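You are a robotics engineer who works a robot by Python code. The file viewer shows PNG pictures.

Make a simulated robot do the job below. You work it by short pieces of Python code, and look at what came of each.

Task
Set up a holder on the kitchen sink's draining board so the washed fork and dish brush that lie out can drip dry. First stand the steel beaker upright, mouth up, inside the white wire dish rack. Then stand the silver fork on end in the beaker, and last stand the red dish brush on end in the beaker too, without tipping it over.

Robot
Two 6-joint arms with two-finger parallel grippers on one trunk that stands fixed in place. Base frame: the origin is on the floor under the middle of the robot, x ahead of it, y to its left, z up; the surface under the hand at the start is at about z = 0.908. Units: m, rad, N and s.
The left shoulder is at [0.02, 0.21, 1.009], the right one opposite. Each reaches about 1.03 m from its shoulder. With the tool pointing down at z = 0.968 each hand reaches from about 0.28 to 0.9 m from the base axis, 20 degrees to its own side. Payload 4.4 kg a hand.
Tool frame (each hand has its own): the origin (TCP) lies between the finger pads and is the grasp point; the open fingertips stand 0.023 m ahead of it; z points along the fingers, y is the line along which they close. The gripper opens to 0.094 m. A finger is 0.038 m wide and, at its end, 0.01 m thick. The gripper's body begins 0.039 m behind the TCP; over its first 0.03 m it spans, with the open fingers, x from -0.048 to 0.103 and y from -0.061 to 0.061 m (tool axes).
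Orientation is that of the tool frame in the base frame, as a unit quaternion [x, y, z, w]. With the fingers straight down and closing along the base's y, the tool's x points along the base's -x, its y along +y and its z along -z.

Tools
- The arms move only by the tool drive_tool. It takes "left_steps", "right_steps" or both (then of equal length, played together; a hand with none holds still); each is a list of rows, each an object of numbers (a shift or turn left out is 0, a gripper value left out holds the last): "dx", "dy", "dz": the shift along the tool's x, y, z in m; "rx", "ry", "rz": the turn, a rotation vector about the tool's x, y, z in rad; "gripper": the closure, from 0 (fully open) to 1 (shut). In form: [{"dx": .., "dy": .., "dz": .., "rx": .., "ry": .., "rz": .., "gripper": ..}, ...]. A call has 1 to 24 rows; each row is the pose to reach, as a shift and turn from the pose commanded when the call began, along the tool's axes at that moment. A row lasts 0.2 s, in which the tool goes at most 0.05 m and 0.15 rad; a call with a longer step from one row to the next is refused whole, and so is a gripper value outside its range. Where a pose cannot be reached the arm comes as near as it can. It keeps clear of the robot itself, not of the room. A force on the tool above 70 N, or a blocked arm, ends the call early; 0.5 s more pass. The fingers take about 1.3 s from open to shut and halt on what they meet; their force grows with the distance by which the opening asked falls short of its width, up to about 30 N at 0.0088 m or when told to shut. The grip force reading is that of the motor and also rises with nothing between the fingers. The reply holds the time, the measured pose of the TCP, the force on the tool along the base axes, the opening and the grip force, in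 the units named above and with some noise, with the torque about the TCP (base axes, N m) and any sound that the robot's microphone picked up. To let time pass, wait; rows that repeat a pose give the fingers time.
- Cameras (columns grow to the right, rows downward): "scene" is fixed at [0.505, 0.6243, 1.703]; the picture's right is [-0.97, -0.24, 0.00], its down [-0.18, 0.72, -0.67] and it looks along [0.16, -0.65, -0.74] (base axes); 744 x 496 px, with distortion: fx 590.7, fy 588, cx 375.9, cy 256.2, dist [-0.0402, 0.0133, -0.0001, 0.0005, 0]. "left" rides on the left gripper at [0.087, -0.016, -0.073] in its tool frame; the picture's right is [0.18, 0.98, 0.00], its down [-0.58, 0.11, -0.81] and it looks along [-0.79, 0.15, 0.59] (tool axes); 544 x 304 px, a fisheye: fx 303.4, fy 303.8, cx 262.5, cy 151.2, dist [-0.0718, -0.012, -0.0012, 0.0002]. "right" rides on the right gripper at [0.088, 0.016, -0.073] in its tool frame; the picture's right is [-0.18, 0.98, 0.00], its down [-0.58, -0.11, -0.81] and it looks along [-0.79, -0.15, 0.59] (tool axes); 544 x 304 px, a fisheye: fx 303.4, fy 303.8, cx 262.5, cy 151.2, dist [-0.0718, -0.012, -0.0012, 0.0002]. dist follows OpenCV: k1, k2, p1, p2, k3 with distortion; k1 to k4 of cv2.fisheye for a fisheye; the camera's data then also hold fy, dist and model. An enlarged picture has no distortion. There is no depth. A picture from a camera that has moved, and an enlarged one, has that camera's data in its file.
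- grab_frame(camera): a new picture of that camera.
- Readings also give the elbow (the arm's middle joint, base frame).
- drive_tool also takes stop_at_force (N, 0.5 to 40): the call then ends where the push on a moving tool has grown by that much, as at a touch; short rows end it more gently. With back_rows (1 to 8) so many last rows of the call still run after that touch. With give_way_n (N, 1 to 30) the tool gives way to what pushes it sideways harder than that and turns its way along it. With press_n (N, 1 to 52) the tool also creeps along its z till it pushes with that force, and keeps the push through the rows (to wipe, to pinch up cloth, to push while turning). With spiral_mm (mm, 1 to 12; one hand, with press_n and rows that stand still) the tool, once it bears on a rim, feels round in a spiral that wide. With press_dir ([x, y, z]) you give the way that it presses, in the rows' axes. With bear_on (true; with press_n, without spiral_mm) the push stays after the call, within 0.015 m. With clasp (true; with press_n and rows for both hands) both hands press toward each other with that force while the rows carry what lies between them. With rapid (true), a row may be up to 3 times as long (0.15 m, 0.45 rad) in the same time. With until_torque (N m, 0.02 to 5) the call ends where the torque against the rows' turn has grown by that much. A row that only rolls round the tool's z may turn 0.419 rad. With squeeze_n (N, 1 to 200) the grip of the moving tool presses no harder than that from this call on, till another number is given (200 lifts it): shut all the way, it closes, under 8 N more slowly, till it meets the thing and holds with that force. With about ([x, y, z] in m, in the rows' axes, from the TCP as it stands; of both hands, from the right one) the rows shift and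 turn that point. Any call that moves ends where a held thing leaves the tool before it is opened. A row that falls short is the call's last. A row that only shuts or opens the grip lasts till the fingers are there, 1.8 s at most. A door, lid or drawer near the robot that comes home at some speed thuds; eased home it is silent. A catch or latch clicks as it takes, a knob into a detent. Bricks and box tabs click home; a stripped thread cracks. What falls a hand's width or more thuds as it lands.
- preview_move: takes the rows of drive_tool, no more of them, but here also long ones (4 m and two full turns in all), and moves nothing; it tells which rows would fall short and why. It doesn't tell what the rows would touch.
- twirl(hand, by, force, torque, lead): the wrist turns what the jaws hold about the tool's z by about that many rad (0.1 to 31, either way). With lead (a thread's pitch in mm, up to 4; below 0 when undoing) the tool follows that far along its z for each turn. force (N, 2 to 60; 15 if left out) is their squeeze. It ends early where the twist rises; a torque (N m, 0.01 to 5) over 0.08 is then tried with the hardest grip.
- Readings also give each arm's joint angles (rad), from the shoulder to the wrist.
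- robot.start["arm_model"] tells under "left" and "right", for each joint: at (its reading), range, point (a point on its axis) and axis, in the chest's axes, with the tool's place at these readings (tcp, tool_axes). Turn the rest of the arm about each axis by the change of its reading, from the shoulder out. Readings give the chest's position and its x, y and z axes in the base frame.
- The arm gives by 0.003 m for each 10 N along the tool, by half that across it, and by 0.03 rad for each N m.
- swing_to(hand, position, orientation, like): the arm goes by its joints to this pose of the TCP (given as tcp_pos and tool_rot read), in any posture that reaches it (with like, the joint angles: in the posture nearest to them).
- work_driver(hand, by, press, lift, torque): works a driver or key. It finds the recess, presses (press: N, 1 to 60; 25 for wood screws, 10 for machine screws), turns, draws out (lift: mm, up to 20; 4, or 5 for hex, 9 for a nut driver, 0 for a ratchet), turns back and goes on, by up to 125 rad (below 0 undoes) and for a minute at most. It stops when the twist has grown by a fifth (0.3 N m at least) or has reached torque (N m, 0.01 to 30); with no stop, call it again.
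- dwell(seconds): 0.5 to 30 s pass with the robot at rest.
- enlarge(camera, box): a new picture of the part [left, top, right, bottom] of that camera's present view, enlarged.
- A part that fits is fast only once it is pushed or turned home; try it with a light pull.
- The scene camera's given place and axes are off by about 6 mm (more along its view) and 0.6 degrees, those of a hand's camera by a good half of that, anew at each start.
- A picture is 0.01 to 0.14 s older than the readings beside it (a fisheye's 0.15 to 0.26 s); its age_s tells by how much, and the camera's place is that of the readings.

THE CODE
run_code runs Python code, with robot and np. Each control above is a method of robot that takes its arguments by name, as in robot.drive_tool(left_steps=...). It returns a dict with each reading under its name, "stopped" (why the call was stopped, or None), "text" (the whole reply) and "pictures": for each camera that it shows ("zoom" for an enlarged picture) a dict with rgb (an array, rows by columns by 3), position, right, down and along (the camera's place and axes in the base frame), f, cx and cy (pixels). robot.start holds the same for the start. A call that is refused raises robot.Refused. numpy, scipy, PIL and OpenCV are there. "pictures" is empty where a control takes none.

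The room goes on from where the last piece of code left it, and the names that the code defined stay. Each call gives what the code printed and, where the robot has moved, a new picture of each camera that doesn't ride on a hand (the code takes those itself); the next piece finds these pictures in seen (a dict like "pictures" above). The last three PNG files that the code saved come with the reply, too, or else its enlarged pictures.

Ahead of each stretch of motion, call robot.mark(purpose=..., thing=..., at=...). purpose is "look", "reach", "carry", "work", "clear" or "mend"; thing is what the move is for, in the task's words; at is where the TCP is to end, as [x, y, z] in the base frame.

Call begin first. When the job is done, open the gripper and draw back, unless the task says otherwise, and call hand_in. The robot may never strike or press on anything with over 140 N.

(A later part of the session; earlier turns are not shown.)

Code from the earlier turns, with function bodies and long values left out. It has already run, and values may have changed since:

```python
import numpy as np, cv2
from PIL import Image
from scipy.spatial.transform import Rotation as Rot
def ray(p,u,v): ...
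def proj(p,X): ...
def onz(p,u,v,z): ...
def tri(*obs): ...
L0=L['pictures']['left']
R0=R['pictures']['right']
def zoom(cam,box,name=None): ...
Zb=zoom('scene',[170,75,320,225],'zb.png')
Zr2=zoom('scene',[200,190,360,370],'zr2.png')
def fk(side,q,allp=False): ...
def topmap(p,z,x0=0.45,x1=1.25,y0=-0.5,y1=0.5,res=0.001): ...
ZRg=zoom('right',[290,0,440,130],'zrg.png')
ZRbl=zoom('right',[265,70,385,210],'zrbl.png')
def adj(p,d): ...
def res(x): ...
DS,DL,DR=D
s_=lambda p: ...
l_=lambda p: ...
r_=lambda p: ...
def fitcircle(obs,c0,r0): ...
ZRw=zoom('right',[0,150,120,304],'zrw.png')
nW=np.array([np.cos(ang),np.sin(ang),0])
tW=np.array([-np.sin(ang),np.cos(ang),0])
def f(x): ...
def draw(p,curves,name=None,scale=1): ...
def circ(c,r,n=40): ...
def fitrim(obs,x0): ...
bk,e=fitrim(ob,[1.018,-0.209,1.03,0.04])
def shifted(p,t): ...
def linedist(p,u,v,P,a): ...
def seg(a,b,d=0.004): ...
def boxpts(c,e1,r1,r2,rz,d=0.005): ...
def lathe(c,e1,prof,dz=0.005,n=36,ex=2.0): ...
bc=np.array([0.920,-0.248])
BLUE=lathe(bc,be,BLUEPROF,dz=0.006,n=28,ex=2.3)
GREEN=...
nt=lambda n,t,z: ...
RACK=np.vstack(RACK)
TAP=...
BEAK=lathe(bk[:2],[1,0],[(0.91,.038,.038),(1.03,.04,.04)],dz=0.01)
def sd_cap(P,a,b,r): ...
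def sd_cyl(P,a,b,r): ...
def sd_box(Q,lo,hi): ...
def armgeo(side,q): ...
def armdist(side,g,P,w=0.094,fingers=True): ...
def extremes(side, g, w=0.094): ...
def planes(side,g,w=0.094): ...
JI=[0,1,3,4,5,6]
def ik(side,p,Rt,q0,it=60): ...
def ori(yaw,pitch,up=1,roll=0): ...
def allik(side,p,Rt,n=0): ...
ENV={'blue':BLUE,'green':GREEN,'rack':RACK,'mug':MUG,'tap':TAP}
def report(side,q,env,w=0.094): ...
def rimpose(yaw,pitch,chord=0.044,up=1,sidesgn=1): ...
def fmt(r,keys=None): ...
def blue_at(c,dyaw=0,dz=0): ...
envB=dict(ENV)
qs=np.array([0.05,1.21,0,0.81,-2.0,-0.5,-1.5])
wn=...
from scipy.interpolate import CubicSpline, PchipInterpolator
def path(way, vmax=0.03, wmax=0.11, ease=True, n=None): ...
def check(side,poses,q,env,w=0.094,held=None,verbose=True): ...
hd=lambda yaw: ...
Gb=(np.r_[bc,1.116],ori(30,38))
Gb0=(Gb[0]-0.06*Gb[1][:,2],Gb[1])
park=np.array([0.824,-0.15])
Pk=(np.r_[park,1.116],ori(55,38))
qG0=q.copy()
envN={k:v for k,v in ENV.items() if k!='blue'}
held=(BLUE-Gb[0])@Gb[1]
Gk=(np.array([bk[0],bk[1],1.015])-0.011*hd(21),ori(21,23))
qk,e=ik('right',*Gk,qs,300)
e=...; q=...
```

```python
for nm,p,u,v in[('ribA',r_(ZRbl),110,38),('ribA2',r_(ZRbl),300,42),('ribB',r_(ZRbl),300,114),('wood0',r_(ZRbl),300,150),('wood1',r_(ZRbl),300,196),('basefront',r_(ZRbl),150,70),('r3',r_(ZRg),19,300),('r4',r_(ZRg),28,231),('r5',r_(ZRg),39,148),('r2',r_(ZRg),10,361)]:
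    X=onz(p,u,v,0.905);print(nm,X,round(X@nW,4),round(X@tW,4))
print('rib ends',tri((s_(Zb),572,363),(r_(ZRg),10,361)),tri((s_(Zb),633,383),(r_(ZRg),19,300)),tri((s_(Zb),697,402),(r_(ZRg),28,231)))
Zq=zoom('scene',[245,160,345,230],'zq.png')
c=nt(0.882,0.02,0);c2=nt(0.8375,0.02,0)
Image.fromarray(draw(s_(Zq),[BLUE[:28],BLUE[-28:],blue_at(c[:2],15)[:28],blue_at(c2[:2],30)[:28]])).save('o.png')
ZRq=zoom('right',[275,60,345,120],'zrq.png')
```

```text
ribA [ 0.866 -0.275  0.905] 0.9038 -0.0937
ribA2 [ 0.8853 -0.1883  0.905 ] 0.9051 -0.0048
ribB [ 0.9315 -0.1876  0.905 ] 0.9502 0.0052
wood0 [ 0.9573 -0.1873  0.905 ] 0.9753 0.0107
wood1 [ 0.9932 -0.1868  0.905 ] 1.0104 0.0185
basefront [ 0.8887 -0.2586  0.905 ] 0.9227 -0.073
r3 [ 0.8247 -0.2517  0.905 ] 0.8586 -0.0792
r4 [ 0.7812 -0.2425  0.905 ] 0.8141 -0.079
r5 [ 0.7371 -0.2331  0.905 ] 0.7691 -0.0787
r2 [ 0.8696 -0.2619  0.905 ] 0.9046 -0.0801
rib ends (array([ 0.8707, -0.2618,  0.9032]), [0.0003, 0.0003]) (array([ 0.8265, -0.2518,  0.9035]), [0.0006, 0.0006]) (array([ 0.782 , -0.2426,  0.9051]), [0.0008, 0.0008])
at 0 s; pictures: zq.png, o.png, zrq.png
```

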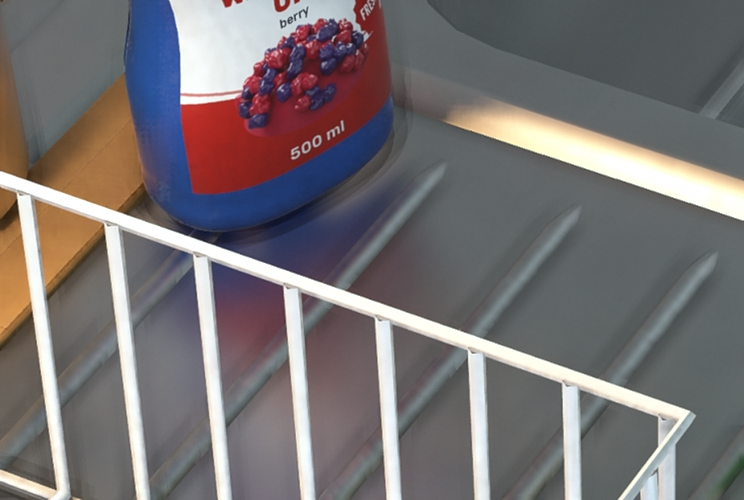

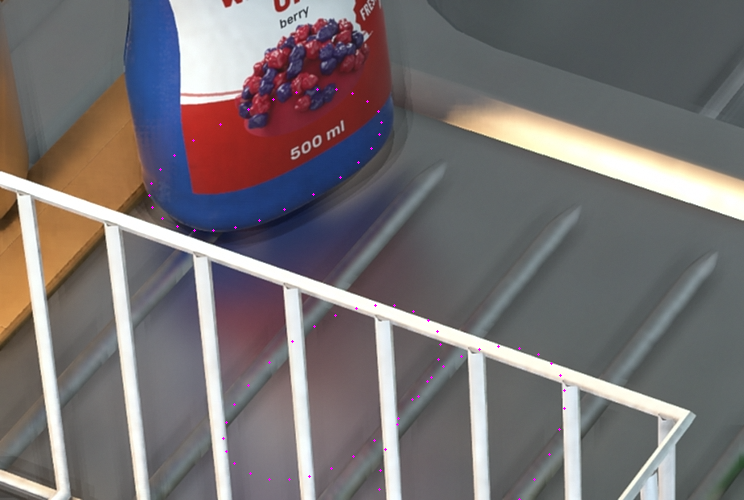

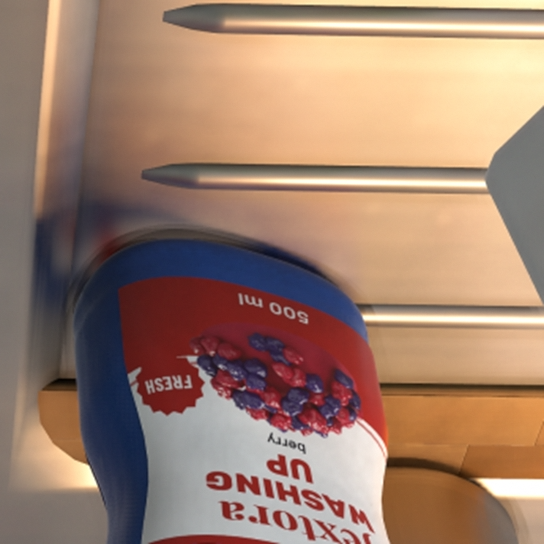

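```python
Gb=(np.r_[bc,1.116],ori(35,31));Gb0=(Gb[0]-0.075*Gb[1][:,2],Gb[1])
Pk=(nt(0.876,0.023,1.116),ori(50,31))
qG0,e=ik('right',*Gb0,np.array([0.14,0.8,0,1.15,-2.3,-0.58,-1.45]),200);print(qG0,e)
qS=np.array(robot.start['right_joint angles'])
envA=dict(ENV);envA['beak']=BEAK
for s in np.linspace(0,1,13):
    q=qS+(qG0-qS)*s;print(round(s,2),fk('right',q)[0].round(3),fmt(report('right',q,envA)))
q=check('right',path([Gb0,Gb]),qG0,envA,w=0.07,verbose=False)
held=(BLUE-Gb[0])@Gb[1]
q=check('right',path([Gb,(Gb[0]+[-.003,.005,.02],Gb[1]),(Pk[0]+[.003,-.005,.02],Pk[1]),Pk]),q,envN,w=0.031,held=held,verbose=False)
envP=dict(envN);envP['blue']=blue_at(Pk[0][:2],15)
Gk=(np.array([bk[0],bk[1],1.017])-0.011*hd(21),ori(21,23));Gk0=(Gk[0]-0.065*Gk[1][:,2],Gk[1])
w3=[Pk,(Pk[0]-0.045*Pk[1][:,2],Pk[1]),(np.array([0.865,-0.255,1.125]),ori(32,28)),(np.array([0.915,-0.255,1.075]),ori(24,24)),Gk0,Gk]
q=check('right',path(w3),q,envP)
qk=q.copy()
```

```text
[ 0.1672  0.741   0.      1.1738 -2.3545 -0.5966 -1.4551] 5.445841277963501e-06
0.0 [ 0.627 -0.269  1.233] green:31(fing)
0.08 [ 0.674 -0.301  1.232] green:29(fing) cab:46
0.17 [ 0.718 -0.33   1.239] cab:25
0.25 [ 0.758 -0.352  1.25 ] cab:1
0.33 [ 0.794 -0.367  1.264] cab:-18
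0.42 [ 0.826 -0.373  1.276] cab:-24
0.5 [ 0.852 -0.37   1.284] cab:-19
0.58 [ 0.872 -0.36   1.286] cab:-10
0.67 [ 0.886 -0.344  1.279] cab:-8
0.75 [ 0.893 -0.326  1.261] cab:-8
0.83 [ 0.893 -0.308  1.234] cab:4
0.92 [ 0.884 -0.294  1.198] cab:27
1.0 [ 0.867 -0.285  1.155] blue:56(fing) cab:56
WORST blue:19(fing) cab:59
WORST green:37(brk) H-rack:19 H-beak:30
0 [ 0.858 -0.158  1.12 ] e0.0 dq0.02 [ 0.05  0.81  1.23 -2.27 -0.66 -1.63] green:31(fing) blue:30(fing)
1 [ 0.845 -0.17   1.132] e0.0 dq0.04 [ 0.06  0.76  1.27 -2.27 -0.67 -1.64] green:20(fing) blue:27(fing)
2 [ 0.838 -0.194  1.139] e0.0 dq0.03 [ 0.09  0.74  1.29 -2.27 -0.68 -1.65] green:31(fing) blue:35(fing)
3 [ 0.844 -0.221  1.136] e0.0 dq0.07 [ 0.11  0.72  1.31 -2.22 -0.62 -1.66] green:51(fing) blue:25(fing)
4 [ 0.852 -0.241  1.132] e0.0 dq0.09 [ 0.12  0.72  1.34 -2.15 -0.53 -1.69] blue:24(fing)
5 [ 0.863 -0.255  1.126] e0.0 dq0.11 [ 0.12  0.72  1.36 -2.03 -0.43 -1.75] blue:25(fing)
6 [ 0.882 -0.255  1.109] e0.0 dq0.23 [ 0.09  0.76  1.36 -1.81 -0.33 -1.93] green:58(brk) blue:21(fing)
7 [ 0.901 -0.255  1.089] e0.0 dq0.21 [ 0.08  0.81  1.34 -1.59 -0.29 -2.11] green:41(brk) blue:19(fing)
8 [ 0.921 -0.254  1.069] e0.0 dq0.14 [ 0.06  0.87  1.28 -1.45 -0.26 -2.22] green:31(brk) blue:20(fing)
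9 [ 0.94  -0.242  1.052] e0.0 dq0.12 [ 0.04  0.93  1.21 -1.33 -0.22 -2.31] green:20(brk) beak:41(fing) blue:13(fing)
10 [ 0.961 -0.23   1.038] e0.0 dq0.10 [ 0.04  1.    1.12 -1.41 -0.21 -2.22] green:17(brk) rack:54(fing) beak:21(fing) blue:17(fing)
11 [ 0.984 -0.22   1.026] e0.0 dq0.29 [ 0.05  1.09  0.96 -1.7  -0.23 -1.94] green:28(brk) rack:37(fing) beak:7(fing) blue:21(body) wall:49
12 [ 1.003 -0.214  1.019] e0.0 dq0.38 [ 0.08  1.19  0.76 -2.08 -0.28 -1.56] green:42(fore) rack:26(fing) beak:7(fing) blue:29(body) wall:32
13 [ 1.009 -0.212  1.017] e0.0 dq0.16 [ 0.09  1.23  0.65 -2.24 -0.33 -1.39] green:44(fore) rack:22(fing) beak:6(body) blue:33(body) wall:26
WORST green:17(brk) rack:22(fing) beak:6(body) blue:13(fing) wall:26
at 0 s; pictures: none, as the robot has not moved
```

```python
def minclear(side,q,env,w=0.094):
    r=report(side,q,env,w);k=min(r,key=lambda k:r[k][0]);return r[k][0],k,r[k][1]
envS={'green':GREEN[::3],'blue':BLUE[::3],'tap':TAP}
out=[]
for x in(0.70,0.75,0.80):
 for y in(-0.29,-0.32,-0.35):
  for z in(1.08,1.12,1.16):
   for yaw,pitch in((20,25),(30,15),(30,30),(15,10)):
    q,e=ik('right',np.array([x,y,z]),ori(yaw,pitch),np.array([0.14,0.6,0,1.6,-1.6,-0.58,-2.0]),100)
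    if e>3e-4 or q[5]>-0.3 or abs(q[6])>2.85: continue
    m=min(minclear('right',qS+(q-qS)*s,envS) for s in np.linspace(0.12,1,9))
    out.append((m,x,y,z,yaw,pitch,q[JI].round(2)))
out.sort(key=lambda o:-o[0][0])
for o in out[:25]:print(o)
```

```text
((36, 'green', 'fing'), 0.7, -0.35, 1.12, 30, 30, array([ 0.25,  0.38,  1.9 , -1.65, -0.43, -2.24]))
((34, 'green', 'fing'), 0.7, -0.32, 1.16, 30, 30, array([ 0.19,  0.34,  1.89, -1.75, -0.39, -2.08]))
((34, 'cab', ''), 0.7, -0.35, 1.16, 30, 30, array([ 0.25,  0.34,  1.85, -1.84, -0.44, -2.03]))
((33, 'cab', ''), 0.75, -0.35, 1.12, 30, 30, array([ 0.25,  0.48,  1.74, -1.79, -0.44, -2.08]))
((32, 'green', 'fing'), 0.75, -0.32, 1.12, 30, 30, array([ 0.19,  0.47,  1.78, -1.69, -0.39, -2.15]))
((30, 'green', 'fing'), 0.7, -0.32, 1.12, 30, 30, array([ 0.19,  0.38,  1.94, -1.54, -0.38, -2.32]))
((30, 'green', 'fing'), 0.7, -0.35, 1.08, 30, 30, array([ 0.25,  0.42,  1.94, -1.47, -0.43, -2.44]))
((29, 'cab', ''), 0.75, -0.32, 1.16, 30, 30, array([ 0.19,  0.44,  1.72, -1.9 , -0.41, -1.92]))
((29, 'green', 'fing'), 0.75, -0.35, 1.08, 30, 30, array([ 0.25,  0.51,  1.79, -1.61, -0.43, -2.28]))
((28, 'green', 'fing'), 0.75, -0.29, 1.16, 30, 30, array([ 0.14,  0.44,  1.75, -1.83, -0.36, -1.97]))
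((26, 'green', 'fing'), 0.7, -0.35, 1.16, 30, 15, array([ 0.23,  0.36,  1.93, -1.26, -0.61, -2.57]))
((26, 'green', 'fing'), 0.75, -0.29, 1.12, 30, 30, array([ 0.13,  0.47,  1.81, -1.59, -0.34, -2.22]))
((26, 'green', 'fing'), 0.75, -0.35, 1.16, 30, 15, array([ 0.22,  0.45,  1.78, -1.33, -0.58, -2.48]))
((26, 'cab', ''), 0.8, -0.35, 1.16, 30, 15, array([ 0.21,  0.55,  1.61, -1.43, -0.57, -2.35]))
((25, 'green', 'fing'), 0.7, -0.32, 1.08, 30, 30, array([ 0.19,  0.42,  1.97, -1.34, -0.39, -2.52]))
((25, 'green', 'fing'), 0.75, -0.32, 1.08, 30, 30, array([ 0.19,  0.51,  1.82, -1.5 , -0.38, -2.36]))
((24, 'cab', ''), 0.75, -0.35, 1.16, 30, 30, array([ 0.25,  0.45,  1.68, -1.97, -0.46, -1.88]))
((23, 'green', 'fing'), 0.7, -0.35, 1.12, 30, 15, array([ 0.24,  0.4 ,  1.97, -1.17, -0.64, -2.69]))
((23, 'cab', ''), 0.8, -0.32, 1.08, 30, 30, array([ 0.2 ,  0.61,  1.64, -1.7 , -0.39, -2.15]))
((22, 'green', 'fing'), 0.75, -0.35, 1.12, 30, 15, array([ 0.23,  0.49,  1.82, -1.24, -0.61, -2.6 ]))
((22, 'green', 'fing'), 0.8, -0.29, 1.08, 30, 30, array([ 0.15,  0.61,  1.67, -1.59, -0.35, -2.23]))
((22, 'green', 'fing'), 0.8, -0.32, 1.16, 30, 15, array([ 0.16,  0.55,  1.65, -1.34, -0.53, -2.42]))
((22, 'green', 'fing'), 0.8, -0.35, 1.12, 30, 15, array([ 0.22,  0.59,  1.65, -1.33, -0.59, -2.48]))
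((21, 'green', 'fing'), 0.7, -0.32, 1.16, 30, 15, array([ 0.16,  0.35,  1.96, -1.16, -0.57, -2.64]))
((21, 'green', 'fing'), 0.7, -0.35, 1.08, 30, 15, array([ 0.26,  0.45,  1.99, -1.1 , -0.68, -2.79]))
at 0 s; pictures: none, as the robot has not moved
```

```python
o,d=ray(r_(ZRw),268,523);print('handle',o+d*(0.784-o@nW)/(d@nW),o+d*(0.76-o@nW)/(d@nW))
Sw=(np.array([0.735,-0.345,1.135]),ori(32,31))
qSw,e=ik('right',*Sw,np.array([0.25,0.45,0,1.75,-1.8,-0.44,-2.08]),200);print(qSw,e)
for s in np.linspace(0,1,13):
    q=qS+(qSw-qS)*s;g=armgeo('right',q);print(round(s,2),g['t'].round(3),'Wp',g['Wp'].round(3),'W',g['W'].round(3),fmt(report('right',q,envA),['green','tap','cab','blue']))
q=check('right',path([Sw,(np.array([0.84,-0.30,1.14]),ori(34,31)),Gb]),qSw,envA,w=0.08)
Zx=zoom('right',[0,270,60,304],'zx.png')
Zx2=zoom('right',[480,250,544,304],'zx2.png')
```

```text
handle [ 0.7181 -0.3987  1.411 ] [ 0.6971 -0.3816  1.3984]
[ 0.2543  0.4399  0.      1.7513 -1.9059 -0.4666 -1.9879] 1.258963654278305e-06
0.0 [ 0.627 -0.269  1.233] Wp [ 0.606 -0.201  1.41 ] W [ 0.627 -0.268  1.41 ] blue:277(fing) green:31(fing) tap:205(fing) cab:61
0.08 [ 0.656 -0.302  1.223] Wp [ 0.611 -0.22   1.389] W [ 0.631 -0.287  1.398] blue:250(fing) green:25(fing) tap:160(fing) cab:54
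0.17 [ 0.683 -0.333  1.218] Wp [ 0.614 -0.238  1.368] W [ 0.634 -0.304  1.385] blue:230(fing) green:48(fing) tap:123(fing) cab:49
0.25 [ 0.708 -0.359  1.216] Wp [ 0.615 -0.257  1.348] W [ 0.635 -0.32   1.373] blue:218(fing) green:74(fing) tap:94(fing) cab:41
0.33 [ 0.729 -0.38   1.216] Wp [ 0.615 -0.276  1.327] W [ 0.636 -0.335  1.359] blue:213(fing) green:100(fing) tap:90(fing) cab:37
0.42 [ 0.748 -0.395  1.216] Wp [ 0.613 -0.295  1.306] W [ 0.637 -0.35   1.345] blue:206(fing) green:115(brk) tap:95(fing) cab:35
0.5 [ 0.763 -0.403  1.214] Wp [ 0.61  -0.314  1.286] W [ 0.636 -0.363  1.331] blue:193(fing) green:111(brk) tap:69(fing) cab:35
0.58 [ 0.774 -0.404  1.211] Wp [ 0.606 -0.333  1.266] W [ 0.634 -0.375  1.315] blue:176(fing) green:112(brk) tap:51(fing) cab:40
0.67 [ 0.779 -0.399  1.203] Wp [ 0.6   -0.351  1.246] W [ 0.631 -0.387  1.299] blue:159(fing) green:119(brk) tap:43(fing) cab:48
0.75 [ 0.779 -0.389  1.192] Wp [ 0.593 -0.369  1.227] W [ 0.627 -0.398  1.282] blue:147(fing) green:129(box) tap:46(fing) cab:47
0.83 [ 0.772 -0.376  1.176] Wp [ 0.584 -0.386  1.208] W [ 0.621 -0.408  1.264] blue:147(fing) green:105(fing) tap:54(fing) cab:53
0.92 [ 0.757 -0.361  1.157] Wp [ 0.574 -0.403  1.189] W [ 0.615 -0.417  1.245] blue:154(fing) green:88(fing) tap:64(fing) cab:65
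1.0 [ 0.735 -0.345  1.135] Wp [ 0.563 -0.419  1.171] W [ 0.606 -0.425  1.226] blue:168(fing) green:68(fing) tap:77(fing) cab:82
0 [ 0.741 -0.343  1.136] e0.0 dq0.02 [ 0.25  0.45  1.73 -1.93 -0.47 -1.97] 
1 [ 0.76  -0.336  1.138] e0.0 dq0.07 [ 0.24  0.49  1.66 -1.98 -0.48 -1.9 ] 
2 [ 0.785 -0.326  1.139] e0.0 dq0.09 [ 0.22  0.54  1.57 -2.06 -0.49 -1.81] 
3 [ 0.809 -0.315  1.14 ] e0.0 dq0.10 [ 0.21  0.6   1.48 -2.13 -0.5  -1.73] 
4 [ 0.833 -0.304  1.14 ] e0.0 dq0.10 [ 0.19  0.65  1.38 -2.2  -0.52 -1.64] 
5 [ 0.857 -0.291  1.139] e0.0 dq0.11 [ 0.18  0.71  1.27 -2.27 -0.55 -1.55] blue:54(fing)
6 [ 0.879 -0.277  1.133] e0.0 dq0.10 [ 0.16  0.78  1.17 -2.33 -0.57 -1.48] blue:35(fing)
7 [ 0.9   -0.263  1.125] e0.0 dq0.11 [ 0.15  0.85  1.06 -2.38 -0.59 -1.42] blue:24(fing)
8 [ 0.915 -0.252  1.118] e0.0 dq0.08 [ 0.14  0.9   0.97 -2.42 -0.61 -1.37] blue:24(fing)
9 [ 0.92  -0.248  1.116] e0.0 dq0.03 [ 0.13  0.92  0.94 -2.43 -0.61 -1.35] blue:23(body)
WORST blue:23(body)
at 0 s; pictures: zx.png, zx2.png
```

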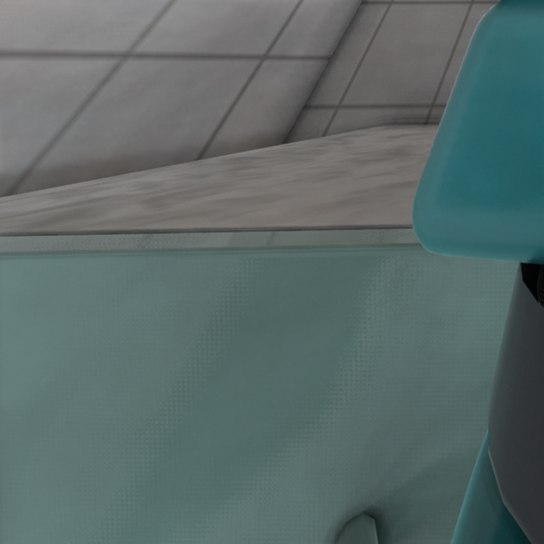

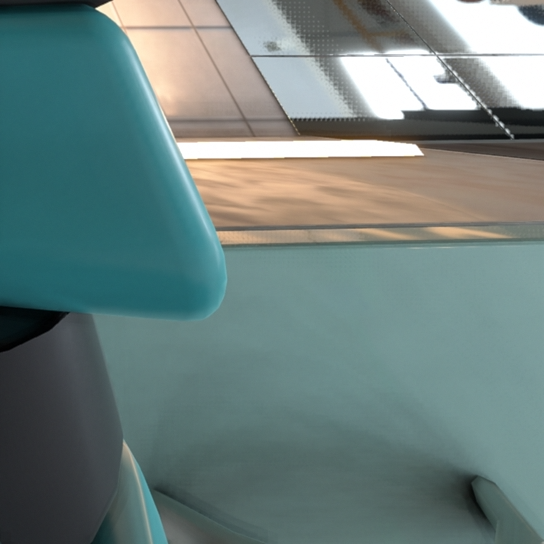

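```python
def onn(p,u,v,n):
    o,d=ray(p,u,v);X=o+d*(n-o@nW)/(d@nW);return X,round(X@tW,3)
print(onn(r_(Zx),368,515,0.784),onn(r_(Zx2),160,490,0.784),onn(r_(Zx2),478,480,0.784))
Zx3=zoom('right',[0,296,10,304],'zx3.png');Zx4=zoom('right',[0,0,544,304]);Zx5=zoom('right',[0,200,272,304],'zx5.png');Zx6=zoom('left',[0,200,272,304],'zx6.png')
```

```text
(array([ 0.7186, -0.3962,  1.411 ]), np.float64(-0.242)) (array([ 0.7605, -0.1938,  1.409 ]), np.float64(-0.036)) (array([ 0.7822, -0.089 ,  1.4084]), np.float64(0.071))
at 0 s; pictures: zx3.png, zx5.png, zx6.png
```

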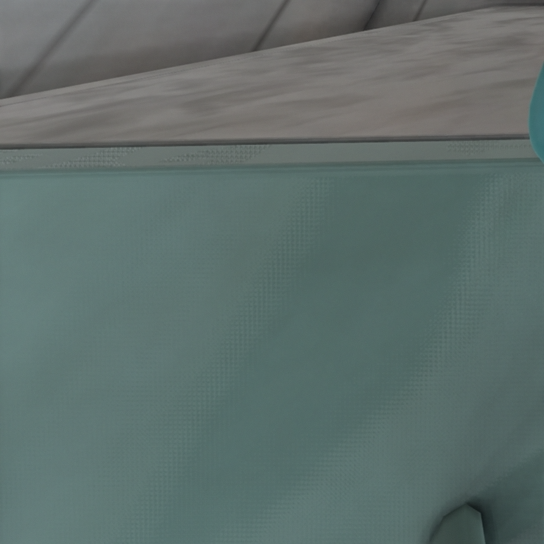

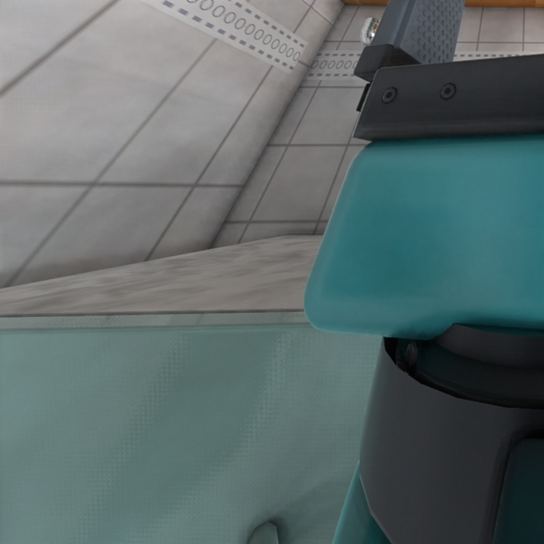

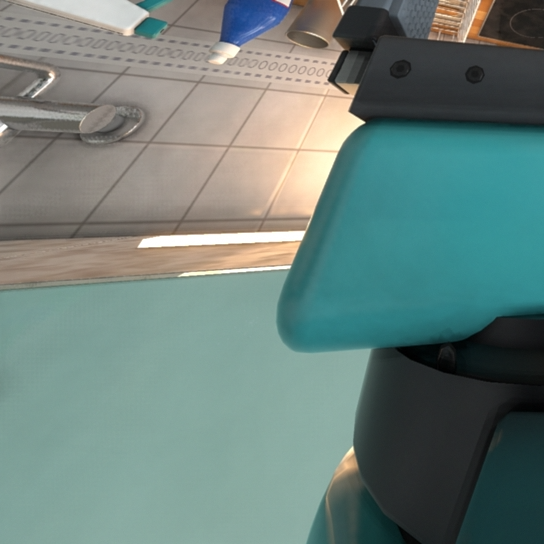

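```python
HND=np.array([nt(0.778-0.035*np.sin(a)**0.6,t+dt,1.40+0.14*a/np.pi) for t in(-0.242,-0.036,0.071) for dt in(-.007,.007) for a in np.linspace(0,np.pi*0.999,20)])
for e_ in(ENV,envA,envN,envP):e_['hnd']=HND
for tgt in([0.735,-0.345,1.135],[0.71,-0.35,1.13],[0.70,-0.36,1.125]):
    Sw=(np.array(tgt),ori(31,31))
    qSw,e=ik('right',*Sw,np.array([0.25,0.45,0,1.75,-1.8,-0.44,-2.08]),200);print(qSw,e)
    rs=[report('right',qS+(qSw-qS)*s,envA) for s in np.linspace(0,1,25)]
    print({k:min(r[k] for r in rs) for k in rs[0]})
```

```text
[ 0.2487  0.4365  0.      1.7602 -1.881  -0.4468 -2.    ] 8.443448016544805e-07
{'blue': (146, 'fing'), 'green': (25, 'fing'), 'rack': (241, 'fing'), 'mug': (213, 'fing'), 'tap': (43, 'fing'), 'beak': (260, 'fing'), 'hnd': (42, 'motor'), 'cab': (36, ''), 'wall': (221, ''), 'top': (196, '')}
[ 0.261   0.3919  0.      1.8442 -1.8036 -0.4458 -2.0941] 3.2925485219683284e-06
{'blue': (161, 'fing'), 'green': (26, 'fing'), 'rack': (248, 'fing'), 'mug': (210, 'fing'), 'tap': (39, 'fing'), 'beak': (273, 'fing'), 'hnd': (45, 'motor'), 'cab': (45, ''), 'wall': (236, ''), 'top': (191, '')}
[ 0.2822  0.3789  0.      1.8692 -1.7852 -0.4593 -2.1291] 1.042359097998439e-05
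{'blue': (169, 'fing'), 'green': (26, 'fing'), 'rack': (255, 'fing'), 'mug': (214, 'fing'), 'tap': (32, 'fing'), 'beak': (280, 'fing'), 'hnd': (44, 'motor'), 'cab': (46, ''), 'wall': (240, ''), 'top': (186, '')}
at 0 s; pictures: none, as the robot has not moved
```

```python
ST=dict(robot.start);CMD={}
def meas(side,r=None):
    r=r or ST;return np.array(r[side+'_tcp_pos']),Rot.from_quat(r[side+'_tool_rot']).as_matrix()
for s in('left','right'):CMD[s]=meas(s)
def rows(side,poses,grip=None):
    p0,R0_=CMD[side];out=[]
    for i,(p,Rt) in enumerate(poses):
        d=R0_.T@(p-p0);rv=Rot.from_matrix(R0_.T@Rt).as_rotvec()
        r=dict(dx=float(d[0]),dy=float(d[1]),dz=float(d[2]),rx=float(rv[0]),ry=float(rv[1]),rz=float(rv[2]))
        g=grip[i] if isinstance(grip,(list,np.ndarray)) else grip
        if g is not None:r['gripper']=float(g)
        out.append(r)
    return out
def show(r,sides):
    print('t',r['time_s'],'stopped:',r['stopped'])
    for s in sides:
        p,Rt=meas(s,r);print(s,p,'err',((p-CMD[s][0])*1000).round(1),'rot',np.degrees(Rot.from_matrix(Rt@CMD[s][1].T).as_rotvec()).round(1),'F',r[s+'_ft_force'],'T',r[s+'_ft_torque'],'w',r[s+'_width'],'g',r[s+'_grasp_force'],'q',r[s+'_joint angles'])
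    extra=[l for l in r['text'].split('\n') if not l.startswith(('left_','right_','chest','time_s'))]
    if extra:print(extra)
def drive(side,poses,grip=None,**kw):
    global ST
    r=robot.drive_tool(**{side+'_steps':rows(side,poses,grip)},**kw);ST=r;CMD[side]=poses[-1];show(r,[side])
    if r['stopped']:CMD[side]=meas(side,r)
    return r
def preview(side,poses):
    r=robot.preview_move(**{side+'_steps':rows(side,poses)});print(r['text'])
def swing(side,pose,like):
    global ST
    r=robot.swing_to(hand=side,position=[float(v) for v in pose[0]],orientation=[float(v) for v in Rot.from_matrix(pose[1]).as_quat()],like=[float(v) for v in like]);ST=r;CMD[side]=pose;show(r,[side]);return r
gw=lambda w:1-w/0.094
qnow=lambda s:np.array(ST[s+'_joint angles'])
mark=lambda pu,th,at:robot.mark(purpose=pu,thing=th,at=[round(float(v),4) for v in at])
Sw=(np.array([0.72,-0.345,1.132]),ori(31,31))
qSw,e=ik('right',*Sw,qSw,200)
mark('reach','blue washing-up bottle that blocks the steel beaker',Gb[0])
r=swing('right',Sw,qSw);print(qSw)
Ra=robot.grab_frame(camera='right')['pictures']['right']
Image.fromarray(Ra['rgb']).resize((1088,608),Image.LANCZOS).save('r.png')
```

```text
t 3.9 stopped: None
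right [ 0.7189 -0.3451  1.1327] err [-1.1 -0.1  0.7] rot [ 0.  -0.  -0.2] F [0.5, 0.1, -0.1] T [0.01, -0.02, 0.02] w 0.094 g 0.1 q [0.25, 0.407, 0.0, 1.82, -1.81, -0.44, -2.075]
[ 0.2502  0.409   0.      1.8154 -1.8253 -0.4403 -2.0627]
at 4 s; pictures: scene, r.png
```

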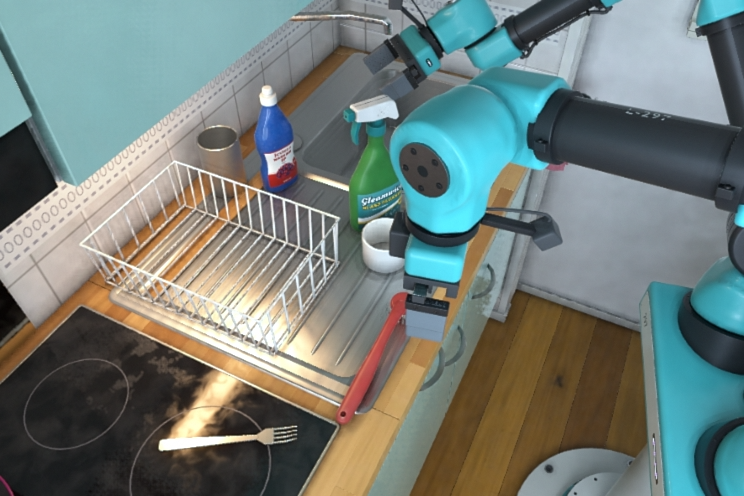

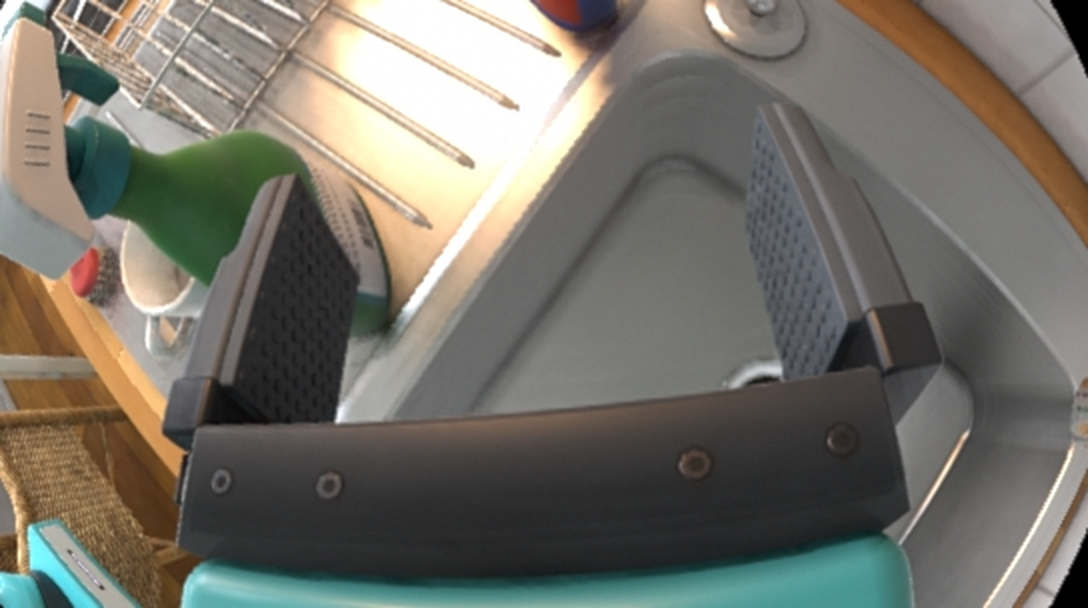

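```python
def camM(p):return np.stack([p['right'],p['down'],p['along']],1)
DC={'left':np.r_[camM(L0).T@DL[:3],camM(L0).T@DL[3:]],'right':np.r_[camM(R0).T@DR[:3],camM(R0).T@DR[3:]]}
def hc(side,p):
    M=camM(p);return adj(p,np.r_[M@DC[side][:3],M@DC[side][3:]])
p1=path([CMD['right'],(np.array([0.84,-0.30,1.14]),ori(34,31)),Gb],vmax=0.035)
preview('right',p1)
preview('right',[Gb,Pk]+w3[1:])
q=check('right',p1,qnow('right'),envA,w=0.07,verbose=False)
Image.fromarray(draw(hc('right',Ra),[GREEN[::3],BLUE[::3]],scale=2)).save('o.png')
```

```text
every row is in reach
every row is in reach
WORST blue:19(fing)
at 4 s; pictures: scene, o.png
```

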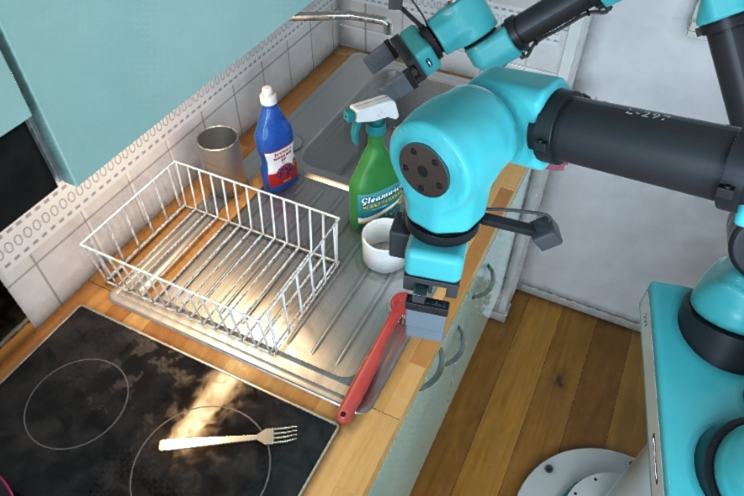

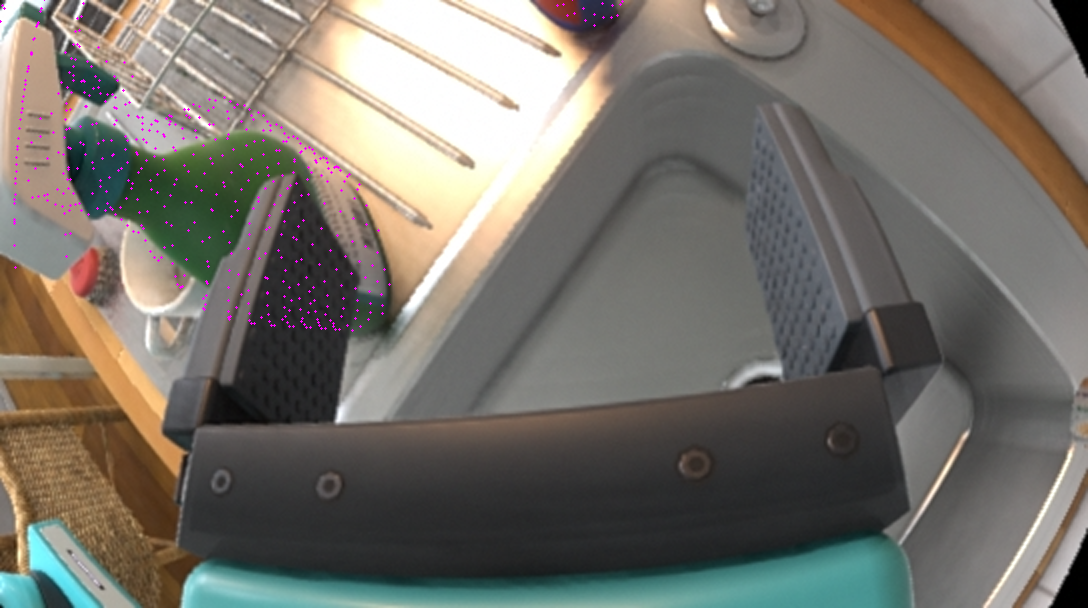

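```python
mark('reach','blue washing-up bottle that blocks the steel beaker',Gb[0])
r=drive('right',p1,grip=gw(0.062))
Rb=robot.grab_frame(camera='right')['pictures']['right']
Image.fromarray(draw(hc('right',Rb),[circ(np.r_[bc,1.112],0.0155),circ(np.r_[bc,1.13],0.009),circ(bk[:3],bk[3])],scale=2)).save('o.png')
Z1=zoom('scene',[200,40,360,200],'z1.png')
```

```text
t 6.3 stopped: None
right [ 0.9213 -0.2478  1.1161] err [1.3 0.2 0.1] rot [-0. -0.  0.] F [0.3, 0.0, -0.7] T [0.0, 0.0, 0.01] w 0.0618 g 0.0 q [0.133, 0.92, 0.0, 0.941, -2.433, -0.614, -1.347]
["right joints allow a turn about the tool's z of: [4.363, -1.571]"]
at 6 s; pictures: scene, o.png, z1.png
```

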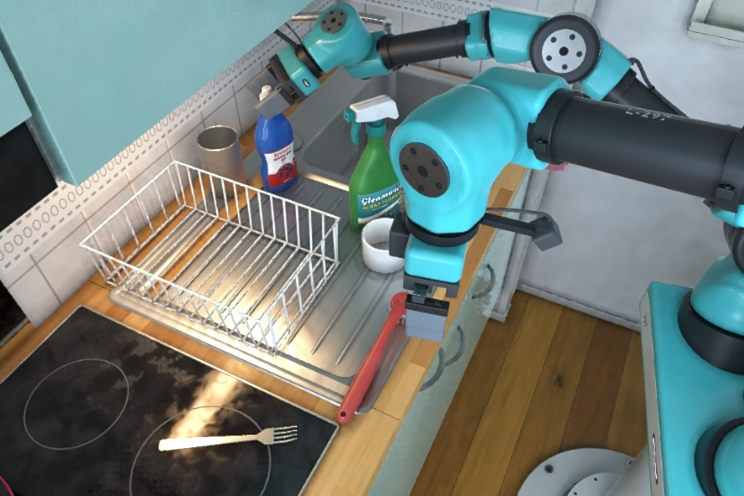

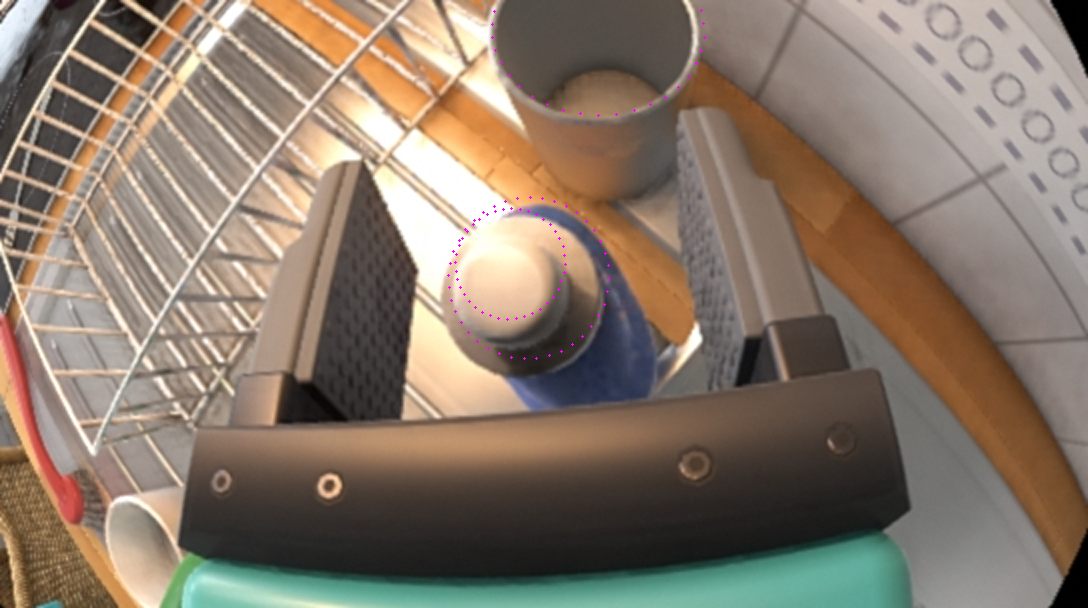

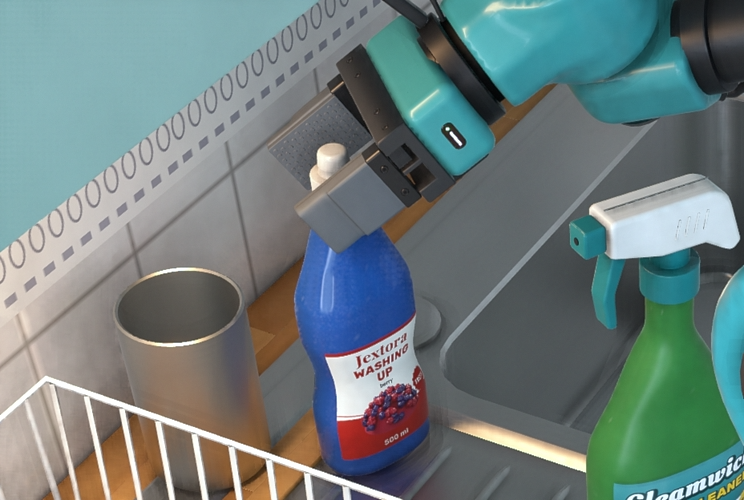

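```python
r=drive('right',[Gb],grip=1.0)
```

```text
t 7.2 stopped: None
right [ 0.9213 -0.2476  1.1163] err [1.3 0.4 0.3] rot [-0. -0.  0.] F [0.2, 0.5, -0.1] T [-0.02, 0.02, -0.02] w 0.0305 g 30.5 q [0.133, 0.92, 0.0, 0.941, -2.433, -0.614, -1.347]
["right joints allow a turn about the tool's z of: [4.363, -1.571]"]
at 7 s; pictures: scene
```

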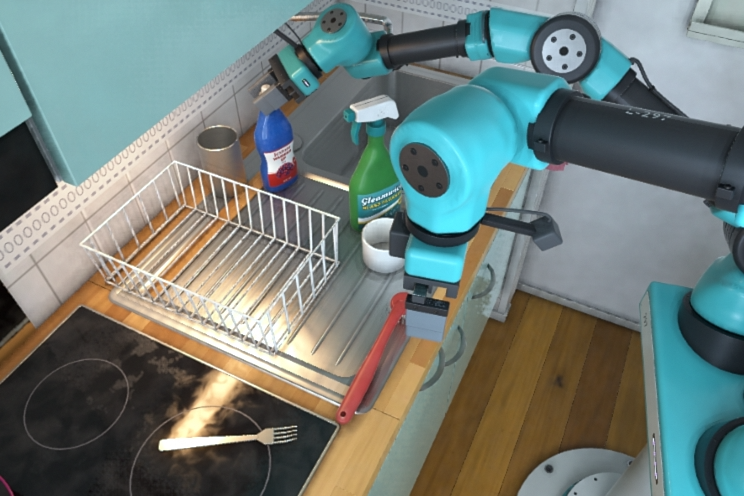

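```python
Pk=(nt(0.872,0.023,1.116),ori(50,31))
mark('carry','blue washing-up bottle, set aside to reach the steel beaker',Pk[0])
p2=path([Gb,(Gb[0]+[-.003,.005,.02],Gb[1]),(Pk[0]+[.006,-.010,.02],ori(48,31)),(Pk[0]+[0,0,.008],Pk[1])],vmax=0.02)
q=check('right',p2,qnow('right'),envN,w=0.031,held=held,verbose=False)
r=drive('right',p2)
Z1=zoom('scene',[220,60,400,240],'z1.png')
```

```text
WORST green:36(brk) H-rack:20 H-beak:31
t 9.4 stopped: None
right [ 0.8579 -0.1532  1.1232] err [-0.6  1.1 -0.8] rot [ 0.2 -0.1 -0. ] F [-0.4, -1.2, -5.4] T [-0.01, -0.02, -0.02] w 0.0305 g 29.8 q [0.042, 0.805, 0.0, 1.234, -2.269, -0.653, -1.627]
["right joints allow a turn about the tool's z of: [4.538, -1.396]"]
at 9 s; pictures: scene, z1.png
```

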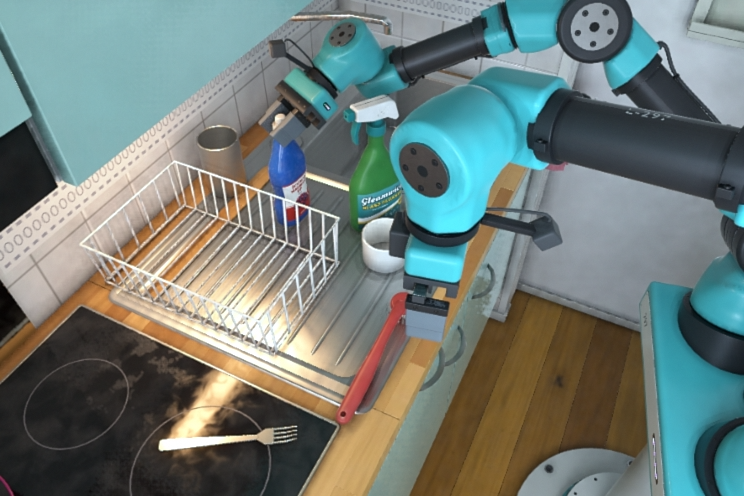

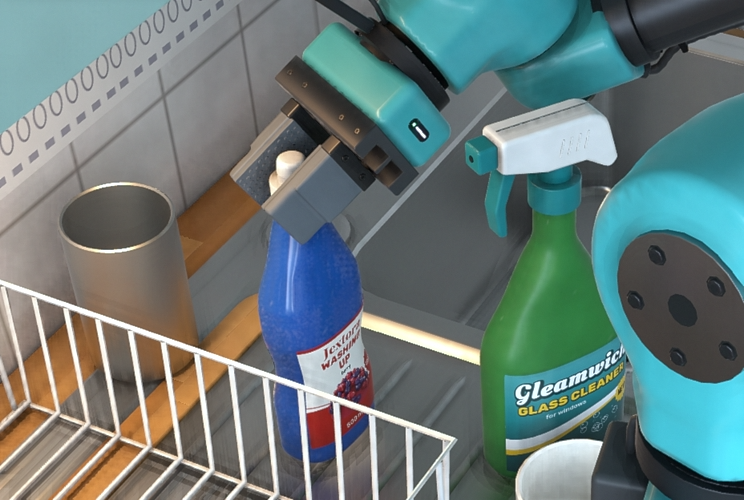

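```python
p0=CMD['right'][0]
r=drive('right',[(p0+[0,0,-dz],Pk[1]) for dz in np.arange(1,9)*0.002],stop_at_force=4)
Z1=zoom('scene',[220,90,370,240],'z1.png')
```

```text
t 11.2 stopped: stopped in row 6 (right hand): the force on the tool changed by as much as was asked; the commanded pose now lies on the row's line, as far along as the tool got
right [ 0.8599 -0.1535  1.1146] err [1.4 0.8 6.6] rot [ 0.3 -0.1 -0.1] F [-0.2, 0.9, -4.0] T [0.0, -0.01, 0.02] w 0.0305 g 29.7 q [0.045, 0.81, 0.0, 1.241, -2.255, -0.646, -1.646]
["right joints allow a turn about the tool's z of: [4.538, -1.396]", "stopped in row 6 (right hand): the force on the tool changed by as much as was asked; the commanded pose now lies on the row's line, as far along as the tool got"]
at 11 s; pictures: scene, z1.png
```

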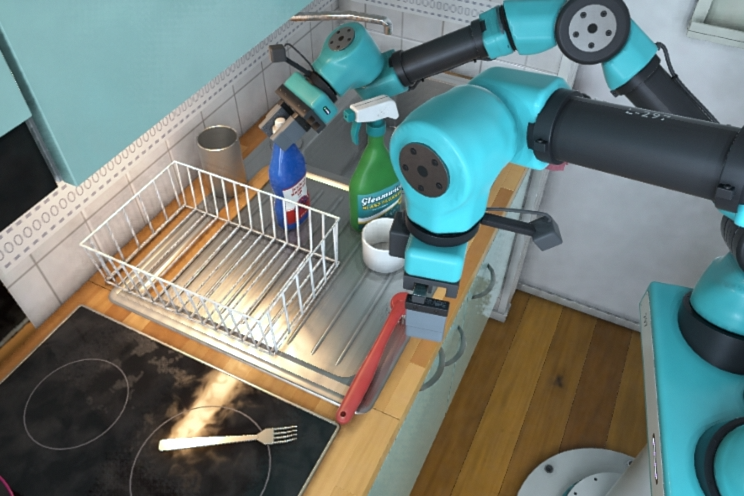

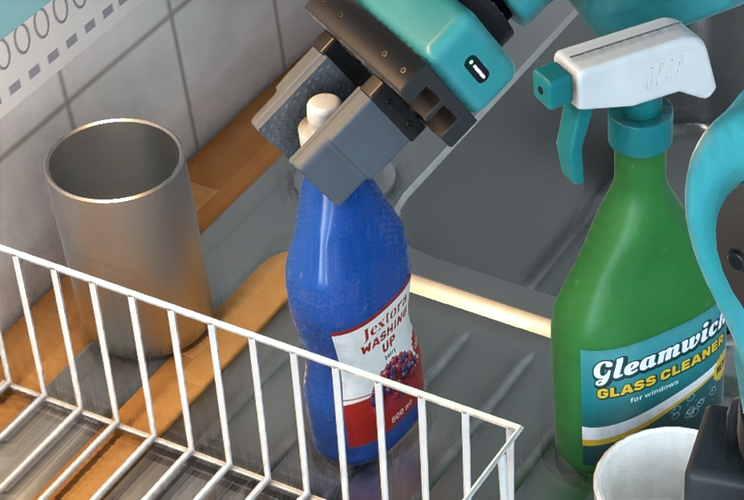

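```python
CMD['right']=(np.r_[Pk[0][:2],1.1152],Pk[1])
mark('clear','blue washing-up bottle',Pk[0])
pp=(CMD['right'][0]+[0,0,-0.001],Pk[1])
r=drive('right',[pp,pp,pp],grip=[1.0,gw(0.045),gw(0.06)])
Rc=robot.grab_frame(camera='right')['pictures']['right']
Image.fromarray(draw(hc('right',Rc),[circ(np.r_[Pk[0][:2],1.111],0.0155),circ(bk[:3],bk[3])],scale=2)).save('o.png')
Z1=zoom('scene',[220,90,370,240],'z1.png')
```

```text
t 12.3 stopped: None
right [ 0.8579 -0.155   1.1148] err [-0.6 -0.7  0.6] rot [ 0.3 -0.2 -0.2] F [0.4, -0.4, 0.1] T [0.0, -0.03, 0.0] w 0.0602 g 0.0 q [0.045, 0.808, 0.0, 1.25, -2.244, -0.642, -1.658]
["right joints allow a turn about the tool's z of: [4.538, -1.222]"]
at 12 s; pictures: scene, o.png, z1.png
```

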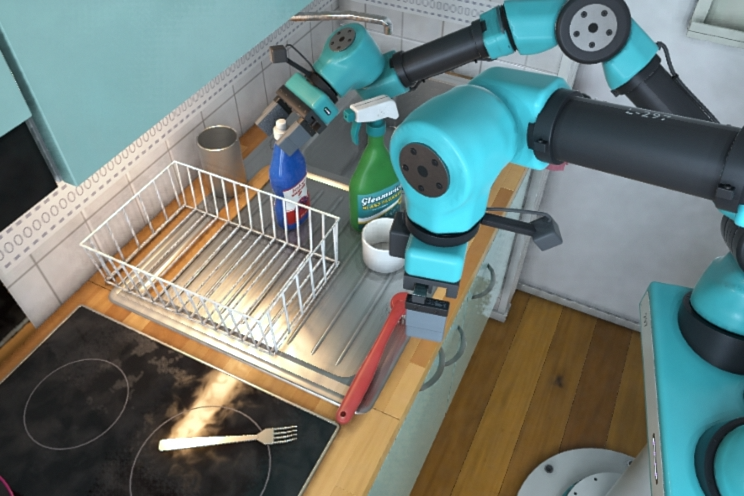

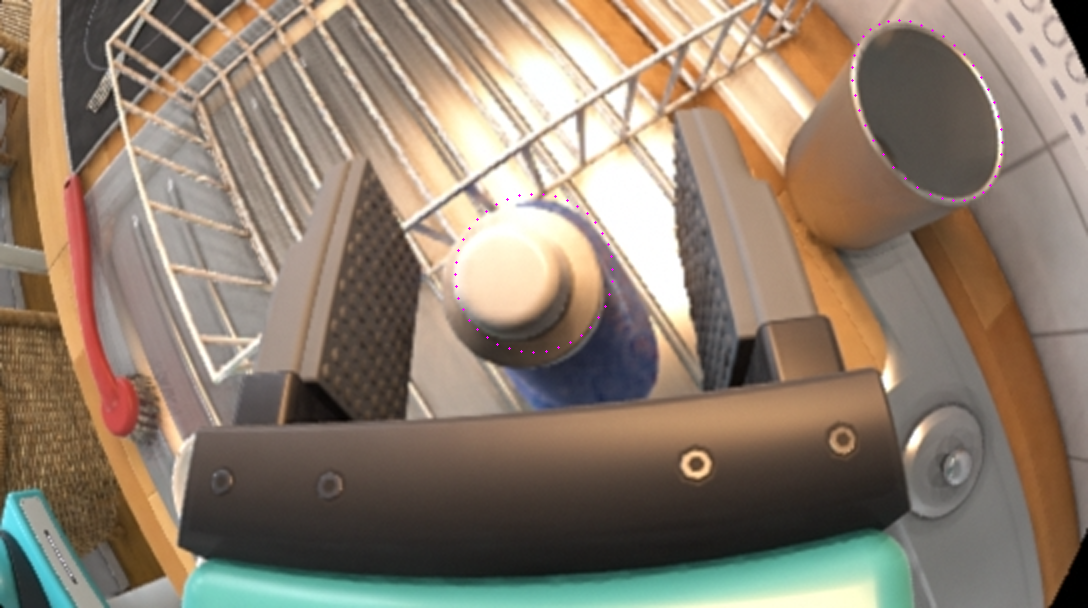

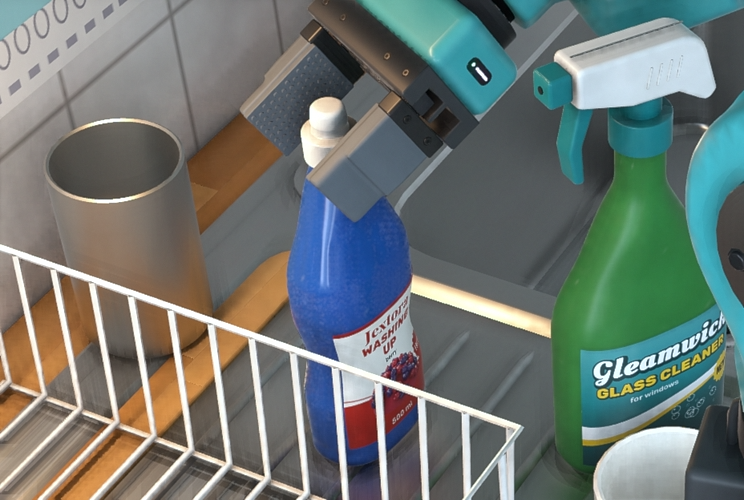

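```python
Zk=zoom('right',[385,0,510,130],'zk.png')
h2=lambda u,v:((u+0.5)/2-0.5,(v+0.5)/2-0.5)
ob=[(hc('right',Rb),*h2(u,v)) for u,v in[(492,35),(698,45),(600,117),(530,96),(670,93)]]
ob+=[(hc('right',Rc),*h2(u,v)) for u,v in[(852,85),(900,22),(1002,140),(955,203),(966,64),(889,166)]]
ob+=[(s_(Z1),u,v) for u,v in[(44,165),(188,153),(120,118),(112,203)]]
bk2,e=fitrim(ob,bk);print(bk2,e)
envP['blue']=blue_at(Pk[0][:2]+[-0.002,0],15,-0.001)
Gk=(np.array([bk2[0],bk2[1],1.017])-0.011*hd(22),ori(22,23));Gk0=(Gk[0]-0.06*hd(24)+[0,0,0.03],ori(25,24))
cur=CMD['right']
w3=[cur,(cur[0]-0.042*cur[1][:,2],cur[1]),(np.array([0.865,-0.26,1.125]),ori(35,28)),(np.array([0.915,-0.262,1.08]),ori(28,25)),Gk0]
q=check('right',path(w3),qnow('right'),envP,w=0.085,verbose=False)
qk=check('right',path([Gk0,Gk],vmax=0.015),q,envP)
Image.fromarray(draw(hc('right',Zk),[circ(bk2[:3],bk2[3],80),circ([bk2[0],bk2[1],0.911],0.036,80)])).save('o.png')
```

```text
[ 1.0176 -0.2079  1.0296  0.0393] [1.491  2.8597 0.1163 2.8202 0.5281 0.731  2.2952 3.4389 2.3585 3.5577
 1.8586 1.3165 1.9211 2.429  0.3525]
WORST green:21(fing) beak:27(fing) blue:21(fing)
0 [ 0.955 -0.235  1.045] e0.0 dq0.01 [ 0.08  0.99  1.1  -1.72 -0.29 -1.96] green:44(brk) beak:27(fing) blue:23(fing)
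1 [ 0.964 -0.232  1.041] e0.0 dq0.04 [ 0.08  1.02  1.05 -1.76 -0.29 -1.92] green:43(brk) rack:56(fing) beak:20(fing) blue:27(fing)
2 [ 0.975 -0.227  1.035] e0.0 dq0.07 [ 0.08  1.06  0.99 -1.82 -0.29 -1.85] green:43(brk) rack:48(fing) beak:13(fing) blue:32(body) wall:55
3 [ 0.986 -0.222  1.029] e0.0 dq0.10 [ 0.08  1.11  0.91 -1.91 -0.29 -1.75] green:46(brk) rack:40(fing) beak:8(fing) blue:31(body) wall:46
4 [ 0.996 -0.217  1.023] e0.0 dq0.13 [ 0.08  1.16  0.81 -2.04 -0.3  -1.62] green:48(fore) rack:31(fing) beak:7(fing) blue:34(body) wall:36
5 [ 1.005 -0.213  1.018] e0.0 dq0.13 [ 0.09  1.21  0.71 -2.16 -0.33 -1.48] green:46(fore) rack:25(fing) beak:7(fing) blue:37(body) wall:29
6 [ 1.007 -0.212  1.017] e0.0 dq0.05 [ 0.09  1.23  0.67 -2.21 -0.34 -1.43] green:45(fore) rack:23(fing) beak:6(fing) blue:38(body) wall:27
WORST green:43(brk) rack:23(fing) beak:6(fing) blue:23(fing) wall:27
at 12 s; pictures: zk.png, o.png
```

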